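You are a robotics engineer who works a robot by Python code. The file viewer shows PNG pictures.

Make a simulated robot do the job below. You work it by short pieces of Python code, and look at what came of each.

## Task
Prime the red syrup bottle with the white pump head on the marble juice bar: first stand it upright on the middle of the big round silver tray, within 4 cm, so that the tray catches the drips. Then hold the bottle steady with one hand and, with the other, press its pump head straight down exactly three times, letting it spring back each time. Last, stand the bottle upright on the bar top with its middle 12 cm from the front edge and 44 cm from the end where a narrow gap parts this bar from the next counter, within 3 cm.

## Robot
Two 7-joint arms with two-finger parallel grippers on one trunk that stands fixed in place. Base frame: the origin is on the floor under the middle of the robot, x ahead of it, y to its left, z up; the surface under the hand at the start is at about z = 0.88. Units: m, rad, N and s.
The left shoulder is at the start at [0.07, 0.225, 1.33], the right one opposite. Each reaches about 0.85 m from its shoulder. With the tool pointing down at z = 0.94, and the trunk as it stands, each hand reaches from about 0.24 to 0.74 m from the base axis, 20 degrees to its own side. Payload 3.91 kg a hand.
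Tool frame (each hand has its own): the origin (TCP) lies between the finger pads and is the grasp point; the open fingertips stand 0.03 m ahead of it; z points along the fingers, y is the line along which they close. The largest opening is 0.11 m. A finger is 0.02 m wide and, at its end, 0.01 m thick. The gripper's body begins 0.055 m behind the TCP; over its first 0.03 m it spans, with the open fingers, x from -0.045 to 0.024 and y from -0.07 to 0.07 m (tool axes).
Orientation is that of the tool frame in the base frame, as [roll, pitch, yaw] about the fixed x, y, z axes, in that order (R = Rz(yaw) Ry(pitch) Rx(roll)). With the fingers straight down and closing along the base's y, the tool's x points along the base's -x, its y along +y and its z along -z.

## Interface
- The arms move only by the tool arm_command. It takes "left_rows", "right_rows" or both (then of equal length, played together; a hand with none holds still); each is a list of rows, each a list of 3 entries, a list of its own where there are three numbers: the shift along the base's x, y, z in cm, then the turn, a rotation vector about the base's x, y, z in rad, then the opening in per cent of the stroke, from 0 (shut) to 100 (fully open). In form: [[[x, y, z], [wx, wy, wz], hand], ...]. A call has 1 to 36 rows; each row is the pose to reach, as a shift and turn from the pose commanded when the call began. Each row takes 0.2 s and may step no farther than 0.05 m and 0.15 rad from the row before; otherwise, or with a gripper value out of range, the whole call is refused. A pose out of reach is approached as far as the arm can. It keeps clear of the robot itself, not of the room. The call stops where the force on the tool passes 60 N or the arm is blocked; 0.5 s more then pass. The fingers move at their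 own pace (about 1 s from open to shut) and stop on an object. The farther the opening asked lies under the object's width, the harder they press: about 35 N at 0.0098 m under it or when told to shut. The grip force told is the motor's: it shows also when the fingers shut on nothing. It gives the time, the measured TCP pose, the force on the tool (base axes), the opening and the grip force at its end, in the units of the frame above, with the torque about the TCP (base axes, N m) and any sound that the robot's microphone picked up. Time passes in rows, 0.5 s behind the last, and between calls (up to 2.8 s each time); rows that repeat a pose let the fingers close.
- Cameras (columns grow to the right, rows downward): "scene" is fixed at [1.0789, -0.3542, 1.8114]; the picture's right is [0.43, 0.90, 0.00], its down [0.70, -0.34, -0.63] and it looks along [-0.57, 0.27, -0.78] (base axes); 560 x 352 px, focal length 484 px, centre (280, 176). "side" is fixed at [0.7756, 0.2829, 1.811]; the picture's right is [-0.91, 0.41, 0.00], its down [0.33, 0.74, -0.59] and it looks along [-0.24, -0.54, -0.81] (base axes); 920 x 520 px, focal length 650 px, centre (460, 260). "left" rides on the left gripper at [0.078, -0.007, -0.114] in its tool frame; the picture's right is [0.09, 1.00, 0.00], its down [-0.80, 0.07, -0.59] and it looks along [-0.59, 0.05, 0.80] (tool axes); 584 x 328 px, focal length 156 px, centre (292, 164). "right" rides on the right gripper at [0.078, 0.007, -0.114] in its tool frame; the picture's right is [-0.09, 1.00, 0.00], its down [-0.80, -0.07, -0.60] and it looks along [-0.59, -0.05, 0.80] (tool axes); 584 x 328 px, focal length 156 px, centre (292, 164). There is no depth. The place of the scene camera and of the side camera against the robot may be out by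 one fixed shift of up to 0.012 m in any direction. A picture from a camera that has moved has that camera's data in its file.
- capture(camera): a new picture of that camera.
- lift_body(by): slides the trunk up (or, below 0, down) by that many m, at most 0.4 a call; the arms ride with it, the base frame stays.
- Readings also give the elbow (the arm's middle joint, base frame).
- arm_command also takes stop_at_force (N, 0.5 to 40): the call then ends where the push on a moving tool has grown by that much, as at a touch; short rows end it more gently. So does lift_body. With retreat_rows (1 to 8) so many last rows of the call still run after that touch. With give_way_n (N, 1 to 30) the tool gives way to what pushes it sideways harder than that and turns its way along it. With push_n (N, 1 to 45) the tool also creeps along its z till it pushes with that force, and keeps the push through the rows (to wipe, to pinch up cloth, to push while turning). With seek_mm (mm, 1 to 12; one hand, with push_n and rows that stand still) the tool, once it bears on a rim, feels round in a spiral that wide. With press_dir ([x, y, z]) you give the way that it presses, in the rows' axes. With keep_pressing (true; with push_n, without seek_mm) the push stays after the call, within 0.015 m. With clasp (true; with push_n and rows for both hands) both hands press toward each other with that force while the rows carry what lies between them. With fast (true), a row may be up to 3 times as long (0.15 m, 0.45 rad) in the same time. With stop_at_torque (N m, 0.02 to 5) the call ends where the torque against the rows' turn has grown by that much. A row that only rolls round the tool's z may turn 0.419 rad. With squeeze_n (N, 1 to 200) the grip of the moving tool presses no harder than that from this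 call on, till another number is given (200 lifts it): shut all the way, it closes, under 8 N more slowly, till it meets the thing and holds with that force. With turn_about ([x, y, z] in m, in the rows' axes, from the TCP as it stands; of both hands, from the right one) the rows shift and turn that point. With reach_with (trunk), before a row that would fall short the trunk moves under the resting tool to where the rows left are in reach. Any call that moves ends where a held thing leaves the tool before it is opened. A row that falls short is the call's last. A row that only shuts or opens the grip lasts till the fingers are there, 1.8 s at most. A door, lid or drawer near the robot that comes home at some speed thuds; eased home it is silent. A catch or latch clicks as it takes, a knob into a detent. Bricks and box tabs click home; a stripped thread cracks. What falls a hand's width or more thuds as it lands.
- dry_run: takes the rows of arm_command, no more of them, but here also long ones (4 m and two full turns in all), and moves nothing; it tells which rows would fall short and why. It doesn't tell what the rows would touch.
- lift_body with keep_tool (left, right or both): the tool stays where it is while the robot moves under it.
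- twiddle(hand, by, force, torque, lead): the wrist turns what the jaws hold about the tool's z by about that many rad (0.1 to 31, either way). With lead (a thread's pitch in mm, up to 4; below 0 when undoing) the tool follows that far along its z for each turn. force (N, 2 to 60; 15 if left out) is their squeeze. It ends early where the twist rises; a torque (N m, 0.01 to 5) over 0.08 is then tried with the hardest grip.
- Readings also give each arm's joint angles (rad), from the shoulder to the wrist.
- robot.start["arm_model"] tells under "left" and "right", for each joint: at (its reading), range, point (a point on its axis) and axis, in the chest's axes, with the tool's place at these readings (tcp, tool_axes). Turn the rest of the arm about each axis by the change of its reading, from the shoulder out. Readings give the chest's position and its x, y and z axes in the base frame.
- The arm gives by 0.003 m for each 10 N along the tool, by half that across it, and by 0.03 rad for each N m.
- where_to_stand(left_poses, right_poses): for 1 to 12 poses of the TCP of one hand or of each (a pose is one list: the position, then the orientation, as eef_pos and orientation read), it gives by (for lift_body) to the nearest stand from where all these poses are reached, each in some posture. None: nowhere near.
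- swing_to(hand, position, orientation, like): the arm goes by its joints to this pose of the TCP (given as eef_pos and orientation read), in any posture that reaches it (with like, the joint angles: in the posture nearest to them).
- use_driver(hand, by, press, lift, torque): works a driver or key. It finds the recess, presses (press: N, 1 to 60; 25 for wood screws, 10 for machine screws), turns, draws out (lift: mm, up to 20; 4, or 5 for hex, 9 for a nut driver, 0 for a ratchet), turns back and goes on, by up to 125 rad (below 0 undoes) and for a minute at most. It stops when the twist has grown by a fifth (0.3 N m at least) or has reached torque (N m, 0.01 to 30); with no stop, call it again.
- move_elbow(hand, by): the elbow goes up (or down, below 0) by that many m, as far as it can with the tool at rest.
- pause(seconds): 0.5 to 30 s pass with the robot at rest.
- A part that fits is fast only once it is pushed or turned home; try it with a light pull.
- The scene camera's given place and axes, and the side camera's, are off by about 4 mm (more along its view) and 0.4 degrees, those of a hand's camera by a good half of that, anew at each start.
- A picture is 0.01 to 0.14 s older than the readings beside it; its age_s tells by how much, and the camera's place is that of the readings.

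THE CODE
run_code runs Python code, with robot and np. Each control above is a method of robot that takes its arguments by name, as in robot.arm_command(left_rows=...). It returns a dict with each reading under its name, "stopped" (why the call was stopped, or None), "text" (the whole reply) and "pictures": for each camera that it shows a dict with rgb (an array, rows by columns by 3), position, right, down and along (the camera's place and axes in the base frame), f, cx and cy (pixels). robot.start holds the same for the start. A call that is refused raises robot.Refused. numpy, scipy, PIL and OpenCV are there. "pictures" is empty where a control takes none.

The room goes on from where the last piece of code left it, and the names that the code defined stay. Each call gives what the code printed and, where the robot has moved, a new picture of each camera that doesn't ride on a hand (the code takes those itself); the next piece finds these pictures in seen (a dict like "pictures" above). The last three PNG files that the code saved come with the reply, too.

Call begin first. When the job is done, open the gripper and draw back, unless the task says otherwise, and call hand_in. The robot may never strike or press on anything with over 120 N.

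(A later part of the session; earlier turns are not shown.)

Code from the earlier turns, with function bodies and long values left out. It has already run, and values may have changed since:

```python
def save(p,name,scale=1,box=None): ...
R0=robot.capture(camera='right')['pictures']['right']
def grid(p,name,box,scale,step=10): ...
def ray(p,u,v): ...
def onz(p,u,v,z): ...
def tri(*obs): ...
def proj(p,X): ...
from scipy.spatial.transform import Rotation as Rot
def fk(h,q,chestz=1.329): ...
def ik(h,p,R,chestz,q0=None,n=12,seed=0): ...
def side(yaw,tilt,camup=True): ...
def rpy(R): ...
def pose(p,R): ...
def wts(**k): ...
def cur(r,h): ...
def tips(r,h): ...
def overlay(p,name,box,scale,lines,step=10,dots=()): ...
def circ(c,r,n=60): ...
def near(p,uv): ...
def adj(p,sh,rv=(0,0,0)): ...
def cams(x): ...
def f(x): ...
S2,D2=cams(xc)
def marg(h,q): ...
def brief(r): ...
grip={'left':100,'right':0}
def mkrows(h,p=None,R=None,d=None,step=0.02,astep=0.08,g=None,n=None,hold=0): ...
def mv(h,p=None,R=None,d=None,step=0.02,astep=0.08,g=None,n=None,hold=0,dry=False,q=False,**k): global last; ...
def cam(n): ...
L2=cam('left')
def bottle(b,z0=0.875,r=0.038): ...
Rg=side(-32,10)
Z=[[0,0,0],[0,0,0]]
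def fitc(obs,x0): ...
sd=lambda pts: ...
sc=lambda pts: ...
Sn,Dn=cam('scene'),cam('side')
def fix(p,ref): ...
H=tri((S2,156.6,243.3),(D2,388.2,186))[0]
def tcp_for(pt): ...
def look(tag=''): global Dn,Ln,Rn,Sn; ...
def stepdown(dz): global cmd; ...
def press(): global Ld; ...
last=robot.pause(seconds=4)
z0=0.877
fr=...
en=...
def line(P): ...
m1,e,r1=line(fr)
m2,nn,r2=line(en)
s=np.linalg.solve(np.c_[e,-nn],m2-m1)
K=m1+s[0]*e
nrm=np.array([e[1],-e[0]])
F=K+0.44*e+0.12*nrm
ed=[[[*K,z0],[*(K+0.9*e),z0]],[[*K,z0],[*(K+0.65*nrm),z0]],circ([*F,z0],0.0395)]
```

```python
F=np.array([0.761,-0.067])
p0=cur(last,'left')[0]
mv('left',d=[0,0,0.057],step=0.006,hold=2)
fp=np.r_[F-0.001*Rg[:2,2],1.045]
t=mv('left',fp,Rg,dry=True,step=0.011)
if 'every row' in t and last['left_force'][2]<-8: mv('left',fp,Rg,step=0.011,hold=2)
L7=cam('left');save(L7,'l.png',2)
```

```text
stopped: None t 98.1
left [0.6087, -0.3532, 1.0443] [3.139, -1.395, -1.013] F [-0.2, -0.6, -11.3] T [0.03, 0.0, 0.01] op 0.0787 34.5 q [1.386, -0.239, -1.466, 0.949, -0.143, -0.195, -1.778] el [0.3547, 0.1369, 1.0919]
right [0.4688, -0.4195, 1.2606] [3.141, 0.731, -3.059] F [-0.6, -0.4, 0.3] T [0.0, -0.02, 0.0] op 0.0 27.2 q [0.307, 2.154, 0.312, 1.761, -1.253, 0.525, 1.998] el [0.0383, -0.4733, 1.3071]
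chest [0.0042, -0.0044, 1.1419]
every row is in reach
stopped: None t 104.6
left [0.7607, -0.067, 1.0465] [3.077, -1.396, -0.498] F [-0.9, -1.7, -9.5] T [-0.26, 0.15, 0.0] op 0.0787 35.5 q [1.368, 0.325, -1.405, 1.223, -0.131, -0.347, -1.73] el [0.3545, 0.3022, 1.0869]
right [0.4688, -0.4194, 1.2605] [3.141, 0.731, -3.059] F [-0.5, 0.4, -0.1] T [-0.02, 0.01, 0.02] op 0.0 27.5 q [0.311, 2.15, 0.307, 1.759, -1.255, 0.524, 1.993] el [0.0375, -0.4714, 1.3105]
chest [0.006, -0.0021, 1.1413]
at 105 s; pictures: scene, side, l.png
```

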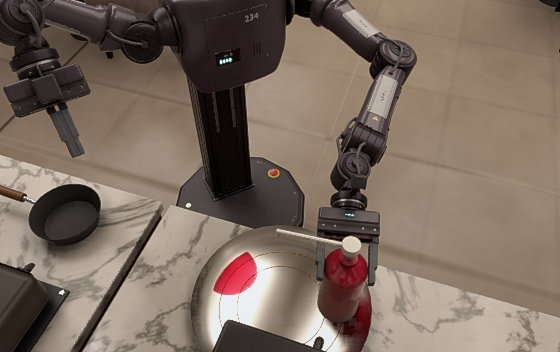

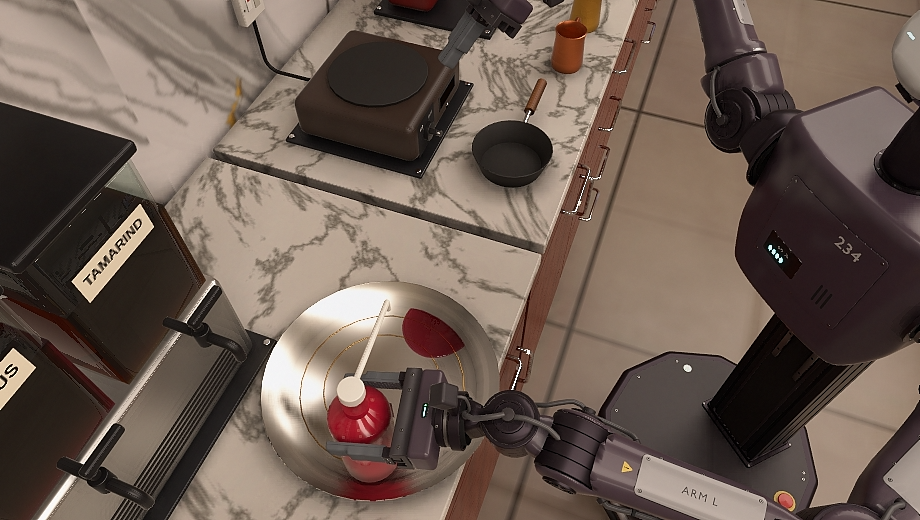

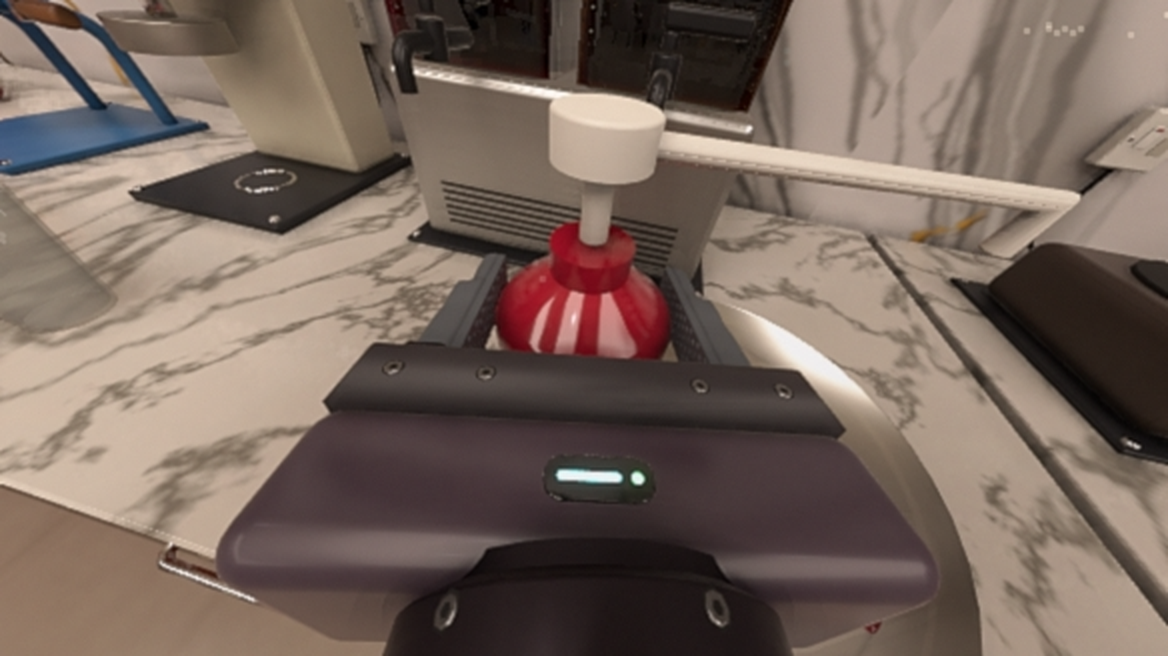

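```python
look()
grid(Sn,'a.png',(180,200,400,352),5);grid(Dn,'b.png',(250,270,520,515),4.5,20);save(Rn,'c.png',2)
print(last['text'])
```

```text
time_s: 104.6
left_eef_pos: [0.7607, -0.067, 1.0465]
left_orientation: [3.077, -1.396, -0.498]
left_force: [-0.9, -1.7, -9.5]
left_mean force: [-1.23, -2.43, -8.76]
left_torque: [-0.26, 0.15, 0.0]
left_opening: 0.0787
left_finger_force: 35.5
left_joint angles: [1.368, 0.325, -1.405, 1.223, -0.131, -0.347, -1.73]
left_elbow: [0.3545, 0.3022, 1.0869]
right_eef_pos: [0.4688, -0.4194, 1.2605]
right_orientation: [3.141, 0.731, -3.059]
right_force: [-0.5, 0.4, -0.1]
right_mean force: [0.51, 0.01, -0.05]
right_torque: [-0.02, 0.01, 0.02]
right_opening: 0.0
right_finger_force: 27.5
right_joint angles: [0.311, 2.15, 0.307, 1.759, -1.255, 0.524, 1.993]
right_elbow: [0.0375, -0.4714, 1.3105]
left joints allow a turn about the tool's z of: [2.269, -3.142]
trunk travel left (down, up): [-0.636, 0.304]
chest position: [0.006, -0.0021, 1.1413]
chest axes: [[1.0, -0.0001, -0.0051], [0.0001, 1.0, 0.0022], [0.0051, -0.0022, 1.0]]
at 105 s; pictures: a.png, b.png, c.png
```

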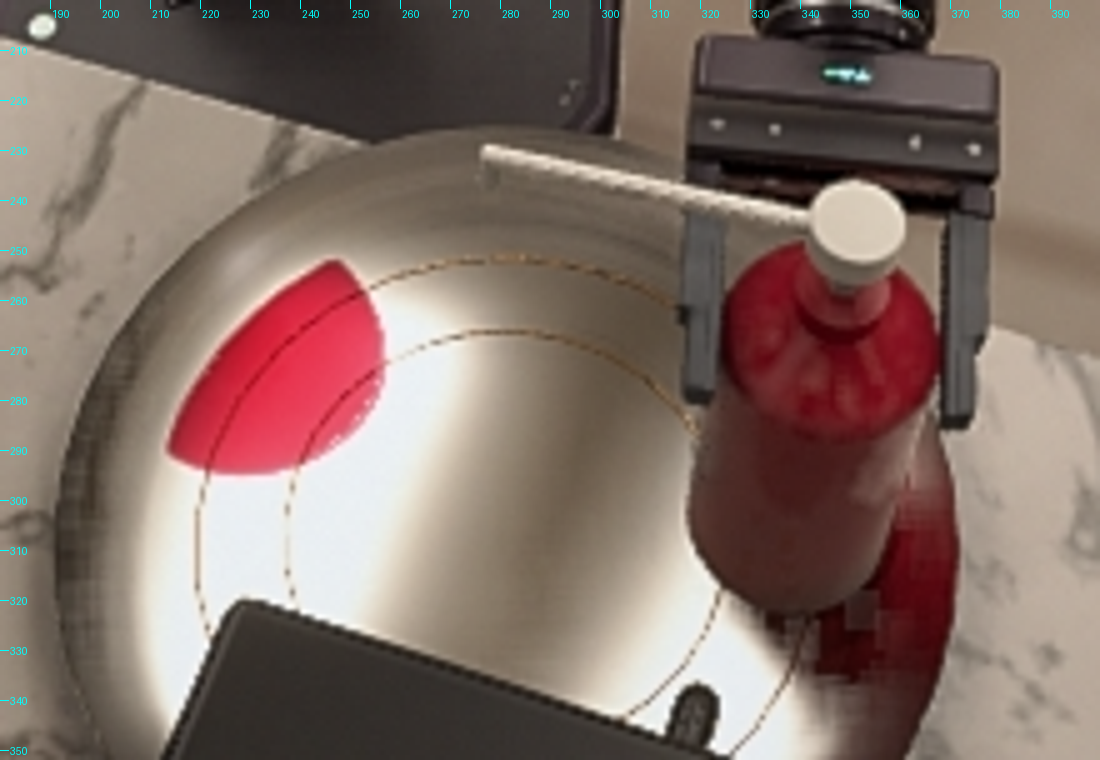

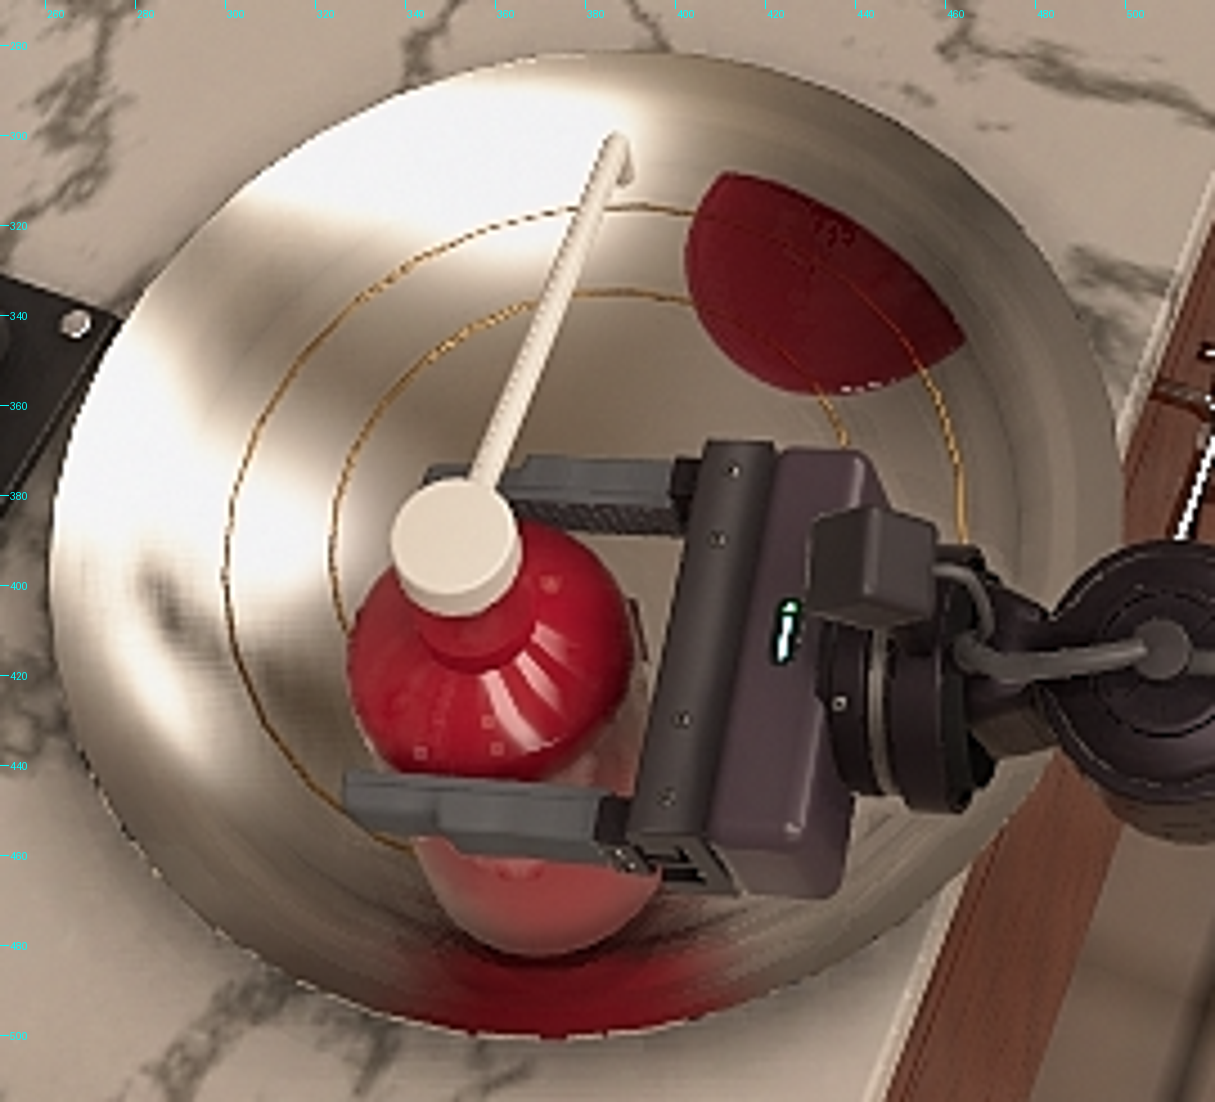

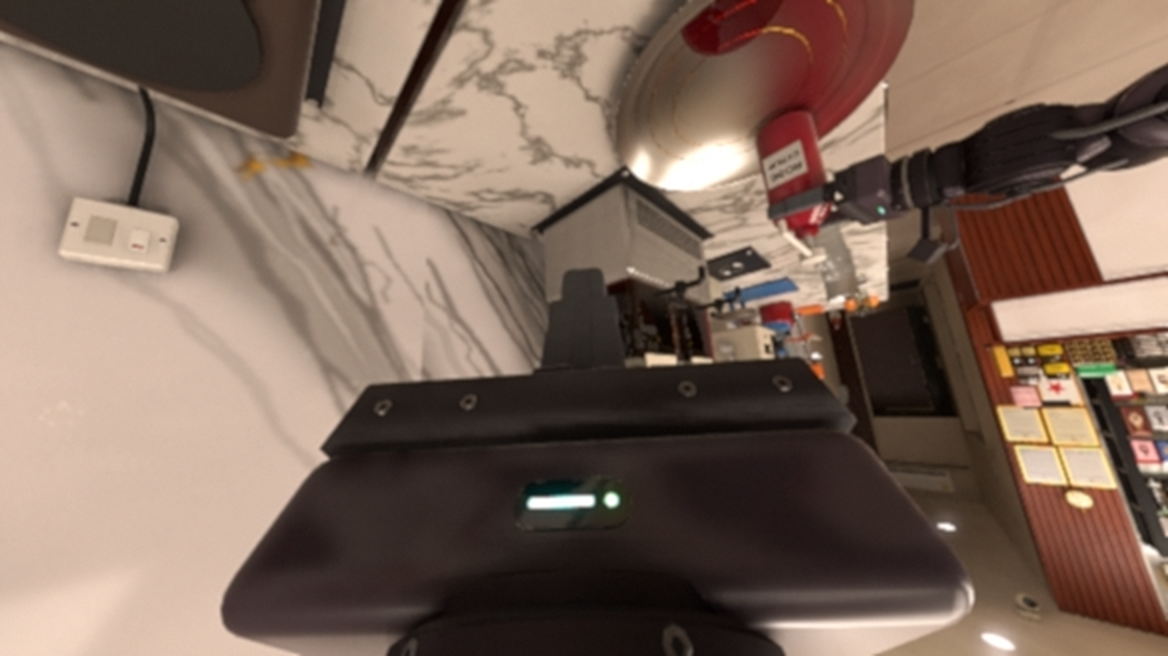

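```python
print('head',tri((S2,351.6,244.2),(D2,350.3,389.6),(Ln,304,54)))
sd2=lambda pts:[(250+x/4.5,270+y/4.5) for x,y in pts]
sc2=lambda pts:[(180+x/5,200+y/5) for x,y in pts]
inD=sd2([(610,291),(331,545),(843,430),(450,335)]);inS=sc2([(510,331),(287,535),(695,435),(718,595),(385,363)])
ti=fitc([(D2,inD),(S2,inS)],[0.7,-0.17,0.88,0.09]);print('inner',ti)
ouD=sd2([(625,206),(226,570),(963,520),(340,815)]);ouS=sc2([(510,258),(198,540),(805,630),(365,292)])
print('outer',fitc([(D2,ouD),(S2,ouS)],[0.7,-0.17,0.88,0.126]))
rD=sd2([(630,52),(49,570),(555,1038),(1120,450),(157,873),(900,925)]);rS=sc2([(500,125),(55,540),(960,540),(365,145)])
print('rim',fitc([(D2,rD),(S2,rS)],[0.7,-0.17,0.9,0.18]))
# puddle corners now and before
c1=[onz(S2,*uv,0.881) for uv in sc2([(337,260),(167,451)])];print(c1)
m=(c1[0]+c1[1])/2;print('puddle angle now',np.degrees(np.arctan2(m[1]-ti[0][1],m[0]-ti[0][0])))
print('spout angle before',np.degrees(np.arctan2(-0.411+0.359,0.495-0.611)))
c0=onz(S2,70+177/4,190+372/4,0.881);print('corner before',np.degrees(np.arctan2(c0[1]+0.359,c0[0]-0.611)),'now',np.degrees(np.arctan2(c1[1][1]-ti[0][1],c1[1][0]-ti[0][0])))
```

```text
head (array([ 0.763, -0.067,  1.121]), [0.0006, 0.0016, 0.0014])
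inner (array([ 0.711, -0.172,  0.882,  0.09 ]), np.float64(1.6345532808662855))
outer (array([ 0.711, -0.171,  0.879,  0.126]), np.float64(1.197795014514197))
rim (array([ 0.71 , -0.17 ,  0.904,  0.179]), np.float64(0.5606637030326767))
[array([ 0.567, -0.182,  0.881]), array([ 0.619, -0.282,  0.881])]
puddle angle now -152.7000808036952
spout angle before -155.85445803957836
corner before -133.69075892555801 now -129.6944591248347
at 105 s; pictures: none, as the robot has not moved
```

```python
TC=np.array([0.711,-0.171]);p0=cur(last,'left')[0]
u=(TC-p0[:2]);u/=np.linalg.norm(u)
mv('left',d=[*(u*0.055),-0.004],step=0.005,hold=2)
La=cam('left')
mv('left',d=[0,0,-0.02],step=0.001,stop_at_force=9)
last=robot.pause(seconds=1);brief(last)
look();save(np.hstack([np.asarray(p['rgb'])[:200,210:400] for p in(L7,La,Ln)]),'a.png',2.5)
```

```text
stopped: None t 107.5
left [0.7378, -0.1158, 1.0413] [-3.136, -1.4, -0.567] F [0.5, 0.3, -11.7] T [0.03, 0.02, -0.01] op 0.0787 34.8 q [1.358, 0.237, -1.429, 1.244, -0.094, -0.457, -1.744] el [0.3605, 0.275, 1.0799]
right [0.4691, -0.419, 1.2605] [3.141, 0.731, -3.059] F [0.6, 0.6, 0.1] T [0.01, -0.02, 0.0] op 0.0 26.8 q [0.311, 2.15, 0.307, 1.759, -1.255, 0.525, 1.995] el [0.0375, -0.4714, 1.3105]
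chest [0.0064, -0.0019, 1.1413]
stopped: stopped in row 14 (left hand): the force on the tool changed by as much as was asked; the commanded pose now lies on the row's line, as far along as the tool got t 110.8
left [0.7383, -0.1171, 1.033] [3.137, -1.4, -0.557] F [1.0, -0.7, -5.3] T [-0.02, 0.08, -0.01] op 0.0787 35.4 q [1.347, 0.234, -1.44, 1.234, -0.077, -0.449, -1.749] el [0.3595, 0.2741, 1.0771]
right [0.4689, -0.4191, 1.2605] [3.141, 0.731, -3.059] F [-0.2, 0.2, -0.5] T [0.01, 0.03, 0.03] op 0.0 27.0 q [0.307, 2.15, 0.309, 1.759, -1.253, 0.524, 1.995] el [0.0375, -0.4767, 1.3092]
chest [0.0056, -0.0022, 1.1412]
stopped: None t 111.8
left [0.7378, -0.1172, 1.0331] [-3.131, -1.402, -0.568] F [2.4, -0.5, -7.1] T [0.01, -0.02, 0.0] op 0.0787 34.7 q [1.347, 0.236, -1.442, 1.237, -0.072, -0.452, -1.751] el [0.36, 0.2775, 1.0806]
right [0.4689, -0.419, 1.2606] [3.141, 0.731, -3.059] F [-0.4, -0.4, -0.2] T [-0.03, 0.0, -0.04] op 0.0 27.6 q [0.309, 2.15, 0.309, 1.759, -1.253, 0.524, 1.995] el [0.0375, -0.4767, 1.3092]
chest [0.0059, -0.002, 1.1413]
at 112 s; pictures: scene, side, a.png
```

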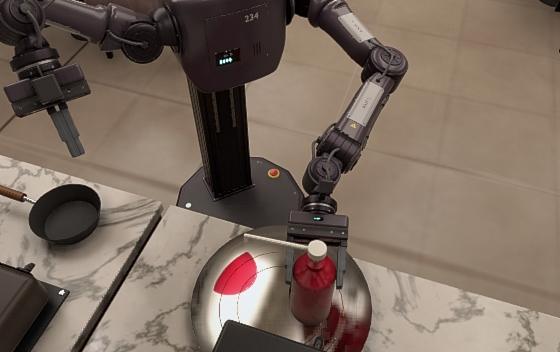

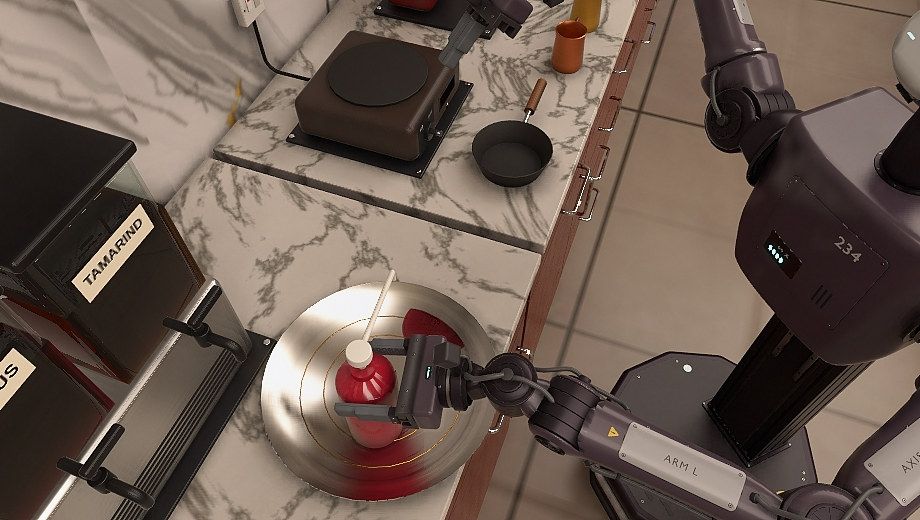

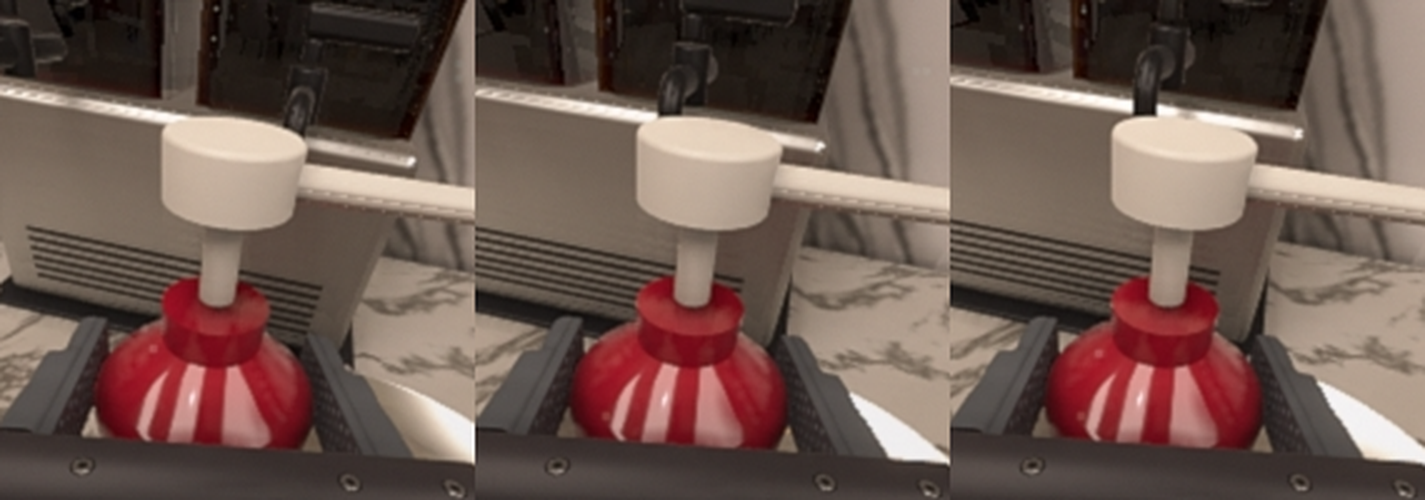

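```python
mv('left',d=[0,0,-0.002],n=3,hold=2,q=True);print(last['left_force'])
last=robot.arm_command(left_rows=[Z+[g] for g in (60,68,74,80,90,100,100,100)]);grip['left']=100
p0=cur(last,'left')[0]
mv('left',np.r_[p0[:2],0.968],Rg,step=0.008,stop_at_force=4)
La=cam('left')
last=robot.arm_command(left_rows=[Z+[g] for g in (90,82,76,72,68,60,45,25,0,0,0)]);grip['left']=0;brief(last)
Lb=cam('left')
mv('left',d=[0,0,0.012],step=0.003,hold=2,q=True)
last=robot.pause(seconds=4);brief(last)
look();save(np.hstack([np.asarray(p['rgb'])[:200,210:400] for p in(La,Lb,Ln)]),'a.png',2.5)
```

```text
[3.0, -1.2, -1.4]
stopped: None t 119.3
left [0.7366, -0.1162, 0.9674] [3.109, -1.402, -0.531] F [0.1, -1.2, 0.5] T [-0.04, -0.01, -0.03] op 0.1097 0.0 q [1.257, 0.202, -1.52, 1.154, 0.072, -0.389, -1.796] el [0.3522, 0.2681, 1.0504]
right [0.4687, -0.419, 1.2615] [-3.141, 0.733, -3.058] F [-0.1, 0.4, 0.0] T [-0.04, -0.01, -0.02] op 0.0 27.4 q [0.305, 2.152, 0.309, 1.758, -1.251, 0.524, 1.995] el [0.0375, -0.4767, 1.3092]
chest [0.0037, -0.0025, 1.1419]
stopped: None t 122.5
left [0.7359, -0.1156, 0.9675] [3.119, -1.396, -0.541] F [-2.0, -1.1, 0.4] T [-0.02, -0.02, -0.01] op 0.0788 34.4 q [1.26, 0.201, -1.518, 1.15, 0.061, -0.389, -1.792] el [0.3512, 0.2617, 1.0525]
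right [0.4685, -0.4191, 1.2615] [-3.141, 0.733, -3.058] F [-0.1, 0.0, 0.6] T [0.03, 0.03, -0.01] op 0.0 27.3 q [0.304, 2.152, 0.309, 1.758, -1.251, 0.524, 1.995] el [0.0384, -0.4728, 1.3072]
chest [0.0038, -0.0019, 1.1425]
stopped: None t 128.9
left [0.7363, -0.117, 0.9788] [3.124, -1.389, -0.544] F [0.5, -0.8, -11.2] T [0.02, 0.05, -0.04] op 0.0788 34.1 q [1.278, 0.213, -1.503, 1.178, 0.031, -0.408, -1.785] el [0.356, 0.2694, 1.0566]
right [0.4687, -0.4199, 1.26] [3.141, 0.732, -3.059] F [-0.3, 0.6, 0.6] T [0.02, -0.03, 0.02] op 0.0 27.4 q [0.311, 2.15, 0.307, 1.759, -1.255, 0.525, 1.993] el [0.035, -0.4708, 1.3103]
chest [0.0064, -0.0024, 1.1416]
at 129 s; pictures: scene, side, a.png
```

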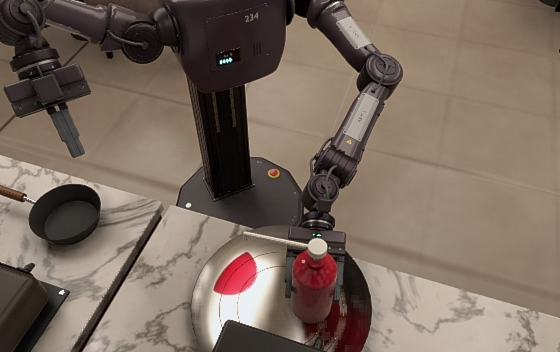

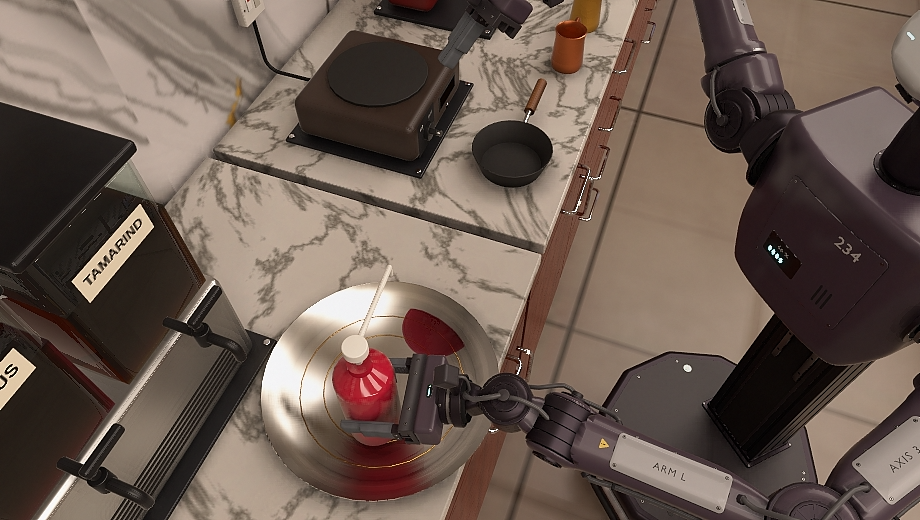

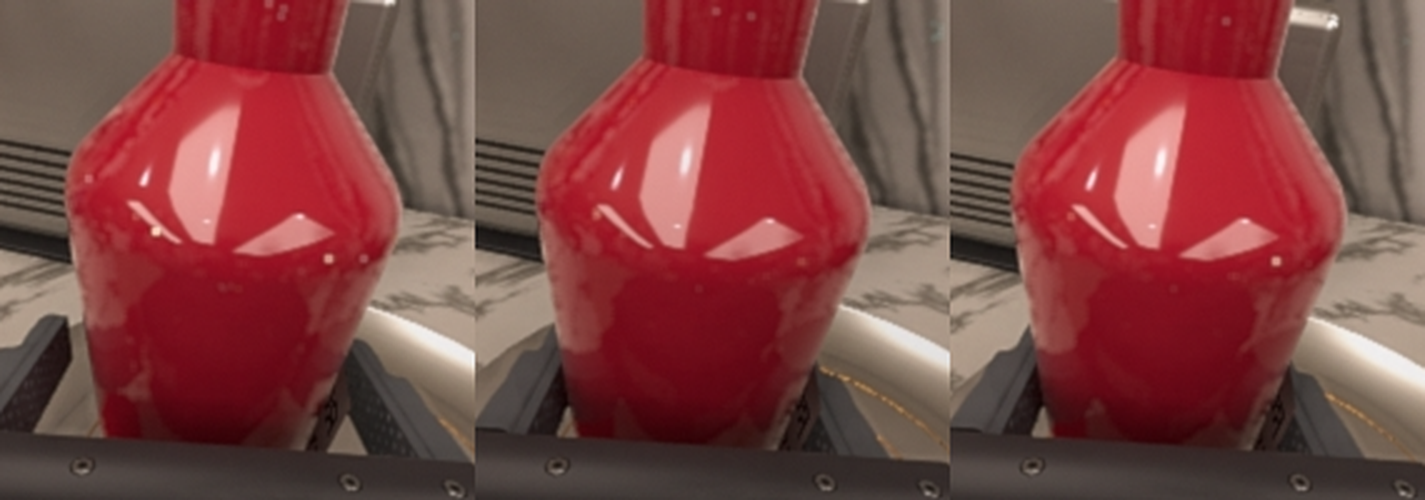

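```python
print('plate corner',tri((S2,69.5,291.5),(D2,420.5,177.5)))
print('body corner top',tri((S2,47,298),(D2,416,132)),'bottom',onz(D2,416,160,0.885))
print('body back-left top',onz(D2,298,103,0.97),'knob',tri((S2,30,266),(D2,440,133)))
print('pan',onz(D2,512,148,0.92))
TO=np.array([0.611,-0.359]);dv=TO-TC;L=np.linalg.norm(dv);ud=dv/L;print(ud,L,np.degrees(np.arctan2(ud[1],ud[0])))
qc=np.array(last['right_joint angles'])
for yaw in(-28,0,20,62):
  for t in(70,80):
    o=[]
    for p in (TC+0.135*ud,TO+0.145*ud):
        e_,q=ik('right',np.r_[p,0.922],side(yaw,t,False),1.14,q0=np.array([-0.5,2.2,0.63,1.37,-1.04,0.3,1.9]),n=1)[0];o.append((round(e_,3),float(marg('right',q).min().round(2)),fk('right',q,1.14)[2][3]))
    print(yaw,t,o,q)
grid(D2,'a.png',(270,20,570,260),4,20)
```

```text
plate corner (array([ 0.49 , -0.551,  0.881]), [0.0004, 0.0004])
body corner top (array([ 0.494, -0.591,  0.941]), [0.0249, 0.0249]) bottom [ 0.48  -0.596  0.885]
body back-left top [ 0.657 -0.753  0.97 ] knob (array([ 0.425, -0.604,  0.927]), [0.0011, 0.0011])
pan [ 0.311 -0.515  0.92 ]
[-0.47  -0.883] 0.21294130646729859 -118.00917670801385
-28 70 [(np.float64(0.034), 0.0, array([ 0.312, -0.373,  1.236])), (np.float64(0.001), 0.44, array([ 0.19 , -0.474,  1.256]))] [-0.699  2.129  0.391  1.564 -0.961  0.149  2.498]
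-28 80 [(np.float64(0.173), 0.0, array([ 0.312, -0.373,  1.236])), (np.float64(0.001), 0.31, array([ 0.222, -0.451,  1.265]))] [-0.795  2.253  0.397  1.392 -1.01   0.409  2.46 ]
0 70 [(np.float64(0.001), 0.06, array([ 0.296, -0.389,  1.249])), (np.float64(0.0), 0.48, array([ 0.174, -0.481,  1.255]))] [-0.62   2.088  0.283  1.542 -0.831  0.305  1.987]
0 80 [(np.float64(0.09), 0.0, array([ 0.312, -0.374,  1.236])), (np.float64(0.001), 0.32, array([ 0.215, -0.454,  1.268]))] [-0.758  2.245  0.326  1.389 -0.921  0.499  1.984]
20 70 [(np.float64(0.001), 0.08, array([ 0.29 , -0.395,  1.251])), (np.float64(0.0), 0.46, array([ 0.177, -0.479,  1.256]))] [-0.627  2.102  0.241  1.477 -0.765  0.473  1.637]
20 80 [(np.float64(0.068), 0.0, array([ 0.312, -0.374,  1.235])), (np.float64(0.001), 0.31, array([ 0.217, -0.452,  1.269]))] [-0.76   2.256  0.292  1.357 -0.878  0.588  1.637]
62 70 [(np.float64(0.001), 0.01, array([ 0.304, -0.378,  1.248])), (np.float64(0.001), 0.32, array([ 0.218, -0.455,  1.262]))] [-0.786  2.243  0.2    1.249 -0.675  0.889  0.943]
62 80 [(np.float64(0.138), 0.0, array([ 0.312, -0.374,  1.235])), (np.float64(0.001), 0.23, array([ 0.237, -0.437,  1.269]))] [-0.828  2.332  0.244  1.237 -0.836  0.808  0.9  ]
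at 129 s; pictures: a.png
```

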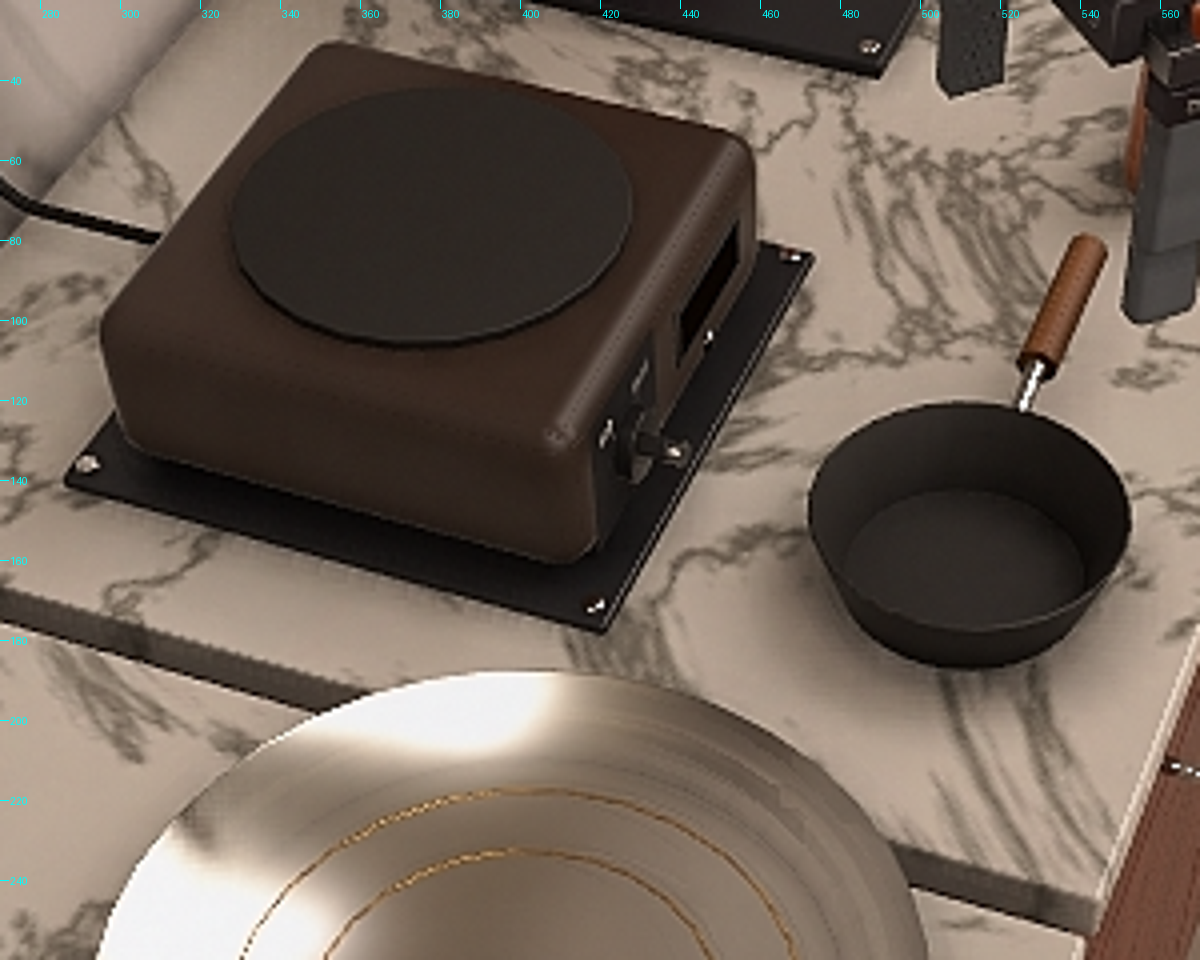

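```python
Ra=side(10,62,False);Rb=side(-20,79,False)
def tcp_tip(t,R): return np.array(t)-0.03*R[:,2]
tipA=np.r_[TC+0.135*ud,0.894]
t=mv('right',tcp_tip(tipA+[0,0,0.05],Ra),Ra,dry=True,step=0.015)
mv('right',tcp_tip(tipA+[0,0,0.05],Ra),Ra,step=0.015,q=True)
mv('right',tcp_tip(tipA,Ra),Ra,step=0.005,stop_at_force=3)
look()
for z in(0.94,0.95,0.96,0.97): print(z,onz(D2,409,129,z))
overlay(Sn,'a.png',(150,200,370,352),5,tips(last,'right')+[circ([*TC,0.904],0.179)]);overlay(Dn,'b.png',(300,200,520,400),5,tips(last,'right'),step=20);save(Rn,'c.png',2)
```

```text
every row is in reach
stopped: None t 137.1
left [0.7362, -0.1168, 0.9791] [3.124, -1.391, -0.544] F [0.5, -0.8, -10.2] T [0.07, 0.03, 0.01] op 0.0788 34.5 q [1.278, 0.215, -1.503, 1.183, 0.031, -0.412, -1.785] el [0.356, 0.2694, 1.0566]
right [0.6339, -0.2916, 0.9226] [-3.14, 0.488, -2.966] F [0.1, 0.0, 2.4] T [-0.02, -0.05, 0.02] op 0.0 27.4 q [-0.885, 2.421, 0.565, 1.618, -0.63, 0.161, 2.295] el [0.2607, -0.416, 1.2766]
chest [0.0077, -0.0007, 1.1423]
0.94 [ 0.479 -0.627  0.94 ]
0.95 [ 0.482 -0.616  0.95 ]
0.96 [ 0.486 -0.606  0.96 ]
0.97 [ 0.489 -0.595  0.97 ]
at 137 s; pictures: scene, side, a.png, b.png, c.png
```

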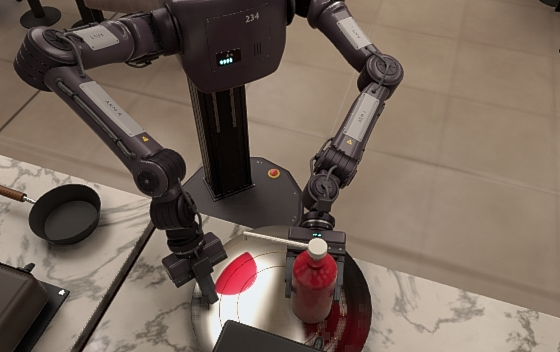

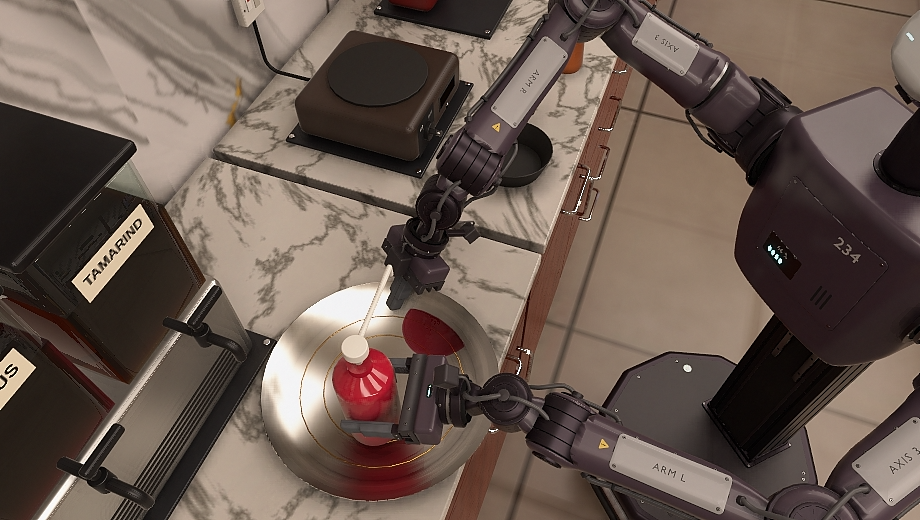

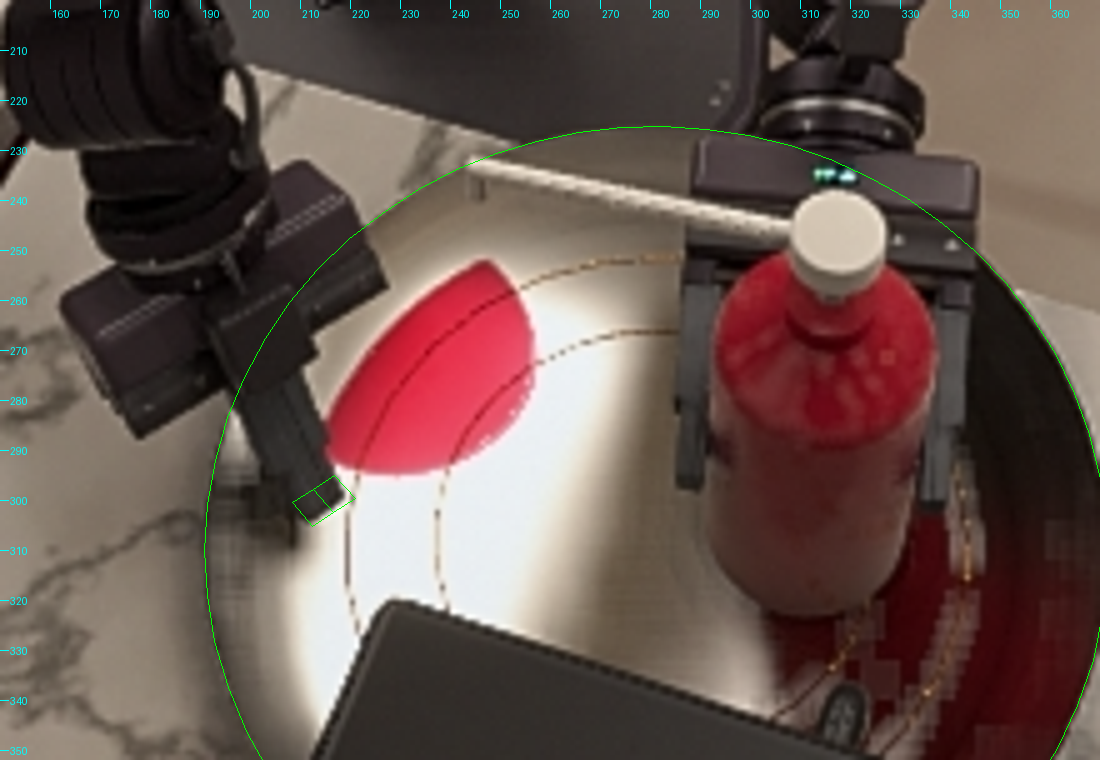

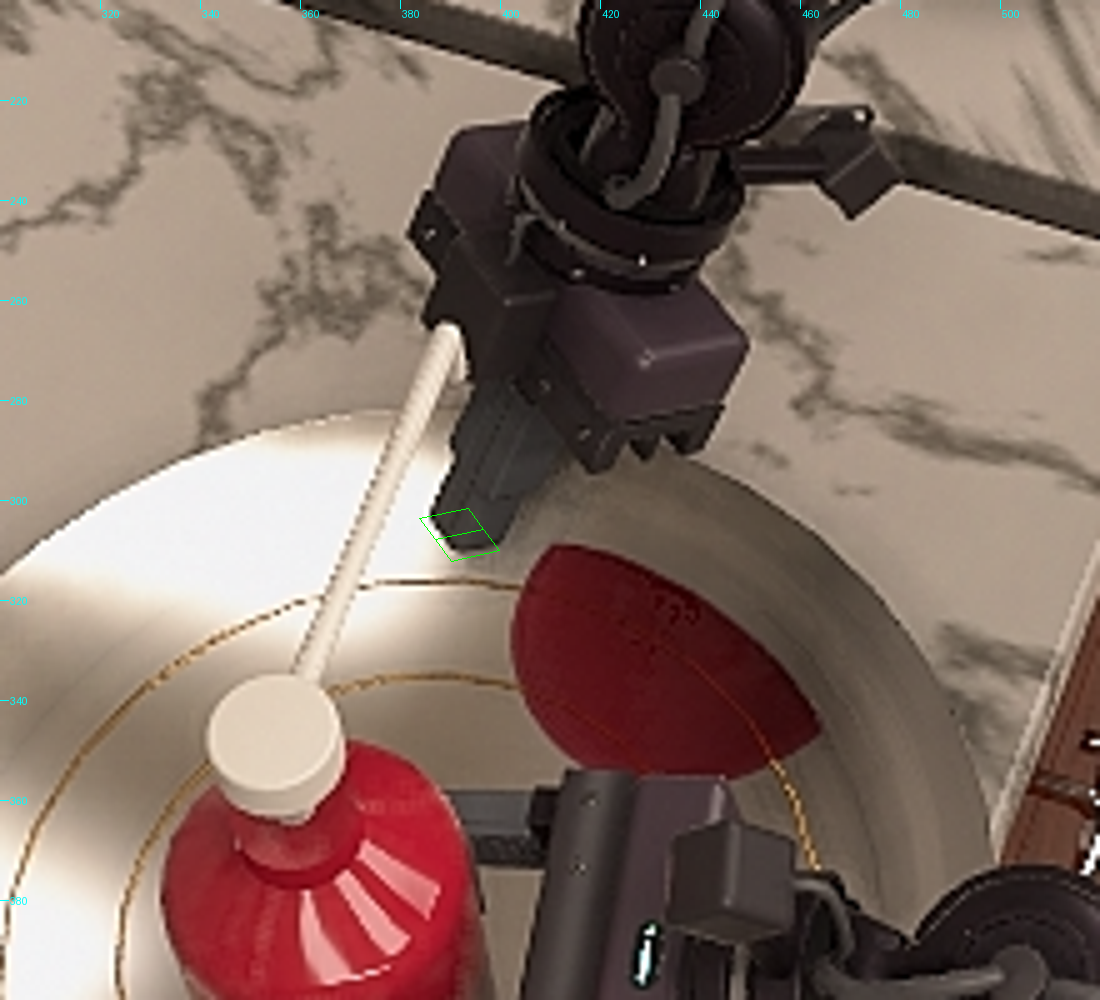

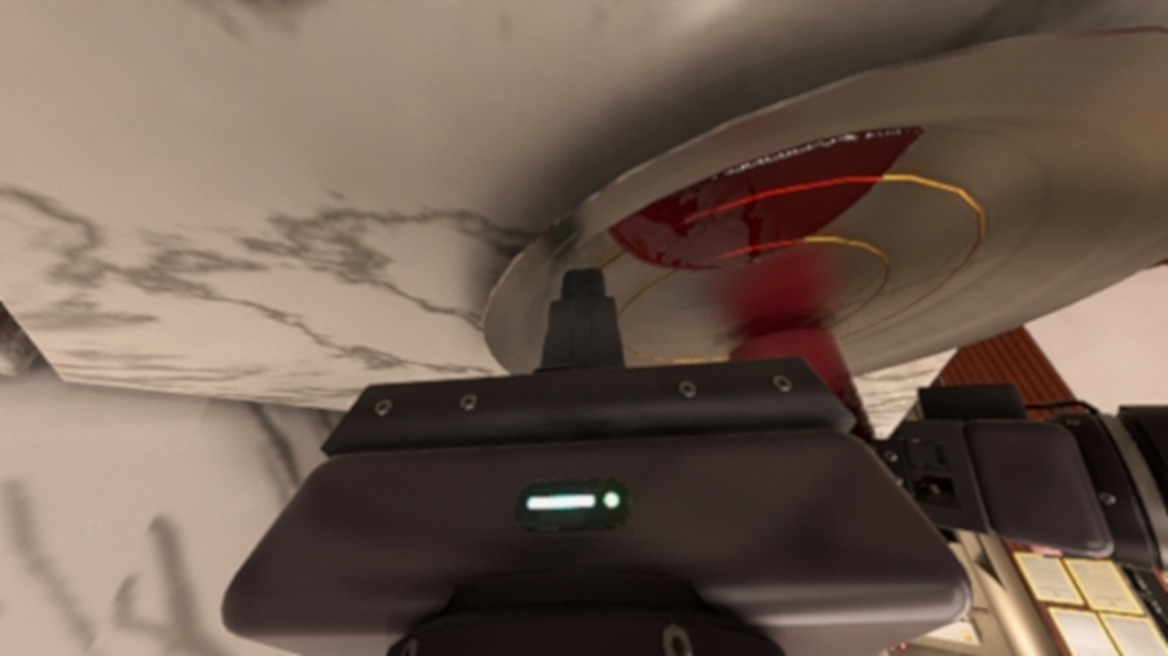

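```python
def neckrow(p):
    a=np.asarray(p['rgb']).astype(int);red=(a[...,0]>90)&(a[...,0]>2*a[...,1]);w=red[:140,215:385].sum(1)
    return int(np.argmax(w>=100))
n0=neckrow(Ln)
mv('left',np.r_[cur(last,'left')[0][:2],1.022],Rg,step=0.004,hold=2,q=True);print(n0,neckrow(cam('left')),last['left_force'])
mv('left',np.r_[F-0.001*Rg[:2,2],1.022],Rg,step=0.005,hold=2,q=True);n1=neckrow(cam('left'));print(n1,last['left_force'])
from scipy.spatial.transform import Slerp
sl=Slerp([0,1],Rot.from_matrix([Ra,Rb]))
def pull(dist,tip=None):
    s=min(1,dist/0.17);Rm=sl(s).as_matrix();tip=tipA+np.r_[ud*dist,0] if tip is None else tip
    mv('right',tcp_tip(tip,Rm),Rm,step=0.004,hold=2,stop_at_force=12)
if abs(n1-n0)<=3:
    pull(0.06)
look();print(neckrow(Ln))
overlay(Sn,'a.png',(120,200,390,352),4,[circ([*TC,0.904],0.179),circ([*TO,0.904],0.179)]);save(Rn,'c.png',2)
```

```text
74 74 [-0.2, -0.2, -11.3]
74 [0.1, 0.4, -10.5]
stopped: None t 146.0
left [0.7601, -0.0645, 1.023] [3.139, -1.397, -0.561] F [-0.3, -0.1, -10.4] T [0.01, -0.01, -0.01] op 0.0788 34.3 q [1.339, 0.326, -1.436, 1.227, -0.079, -0.347, -1.756] el [0.3536, 0.3014, 1.0746]
right [0.6098, -0.3436, 0.9242] [3.121, 0.388, 3.124] F [0.7, 4.0, 5.3] T [0.07, -0.06, 0.02] op 0.0 26.9 q [-0.833, 2.358, 0.525, 1.606, -0.756, 0.225, 2.372] el [0.243, -0.433, 1.2771]
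chest [0.0077, -0.0008, 1.1418]
73
at 146 s; pictures: scene, side, a.png, c.png
```

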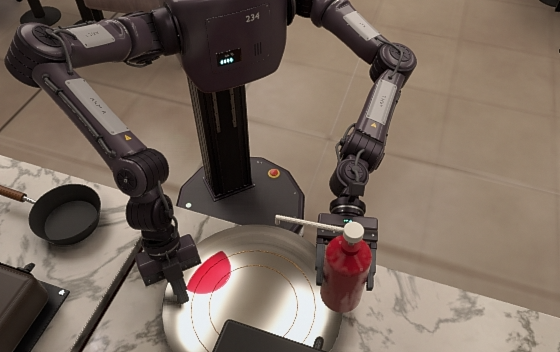

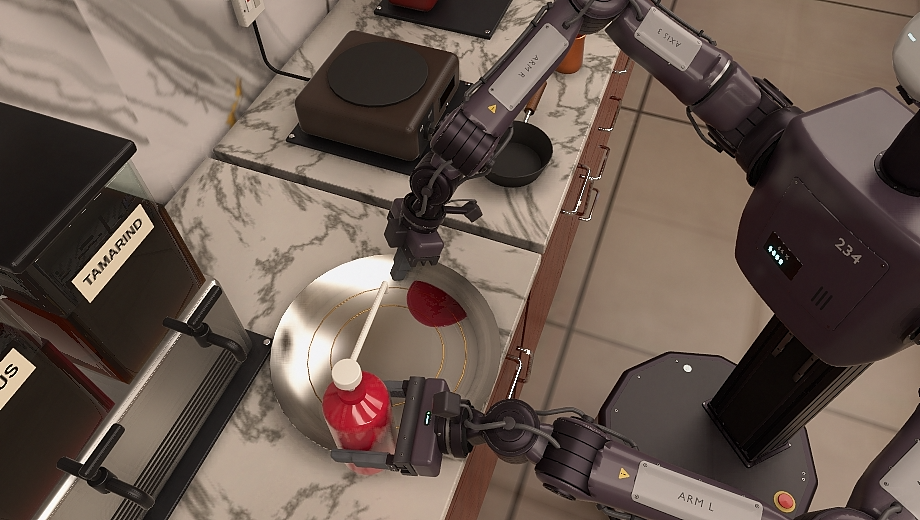

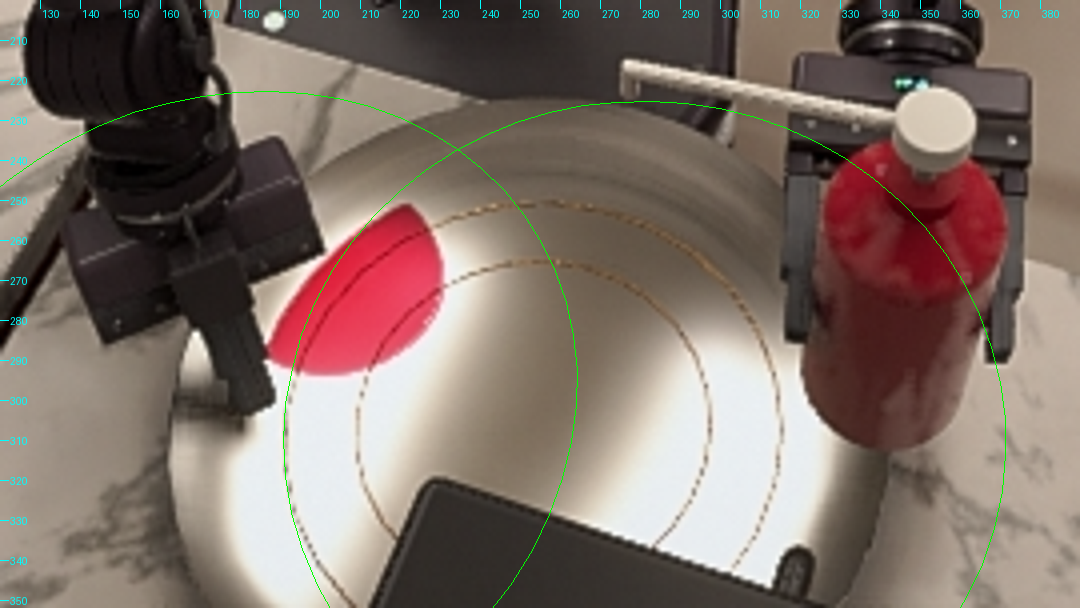

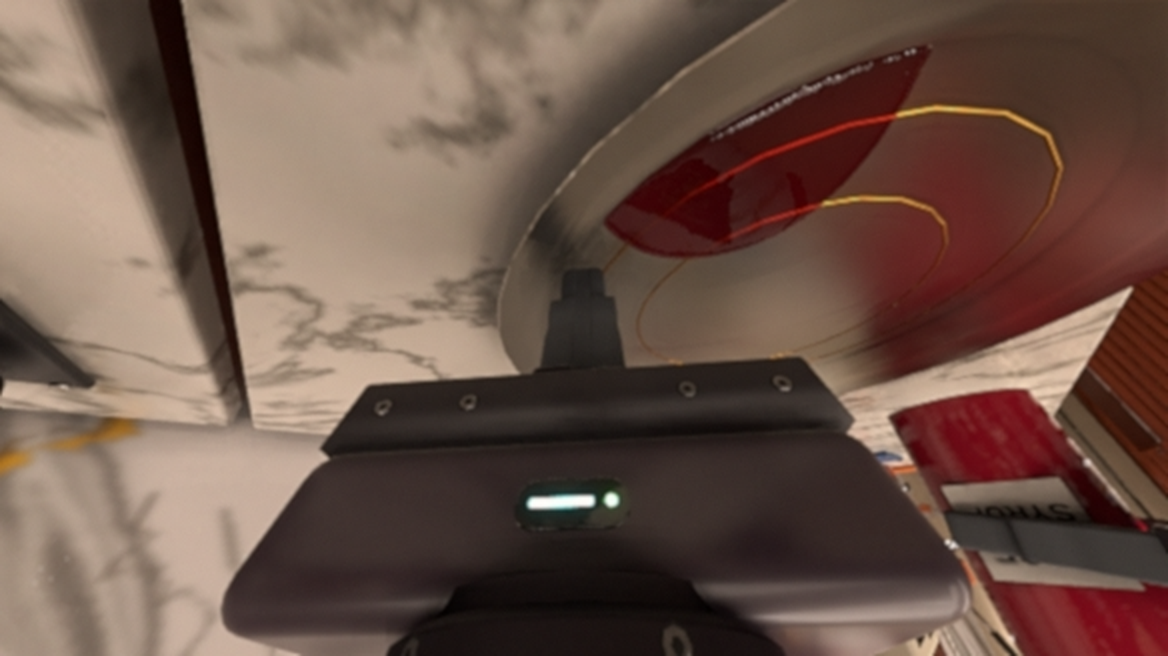

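```python
pull(0.13);n1=neckrow(cam('left'));print(n1)
if not last['stopped'] and abs(n1-n0)<=3: pull(0.198)
look();print(neckrow(Ln))
LL=[circ([*TO,0.904],0.179),circ([*TO,0.88],0.09)]
overlay(Sn,'a.png',(40,190,390,352),3.5,LL,step=20);overlay(Dn,'b.png',(270,100,560,400),3.5,LL,step=20);save(Rn,'c.png',2)
```

```text
stopped: stopped in row 12 (right hand): the force on the tool changed by as much as was asked; the commanded pose now lies on the row's line, as far along as the tool got t 148.9
left [0.7595, -0.0668, 1.0212] [-3.138, -1.396, -0.565] F [-0.1, 0.2, -10.3] T [0.02, 0.05, -0.03] op 0.0788 34.1 q [1.339, 0.326, -1.436, 1.227, -0.079, -0.347, -1.756] el [0.3536, 0.3014, 1.0746]
right [0.5908, -0.381, 0.9232] [3.121, 0.306, 2.989] F [-0.4, -0.1, 0.0] T [0.02, 0.01, -0.01] op 0.0 27.5 q [-0.808, 2.335, 0.496, 1.567, -0.852, 0.288, 2.419] el [0.2368, -0.4364, 1.2761]
chest [0.0078, -0.0028, 1.1408]
74
74
at 149 s; pictures: scene, side, a.png, b.png, c.png
```

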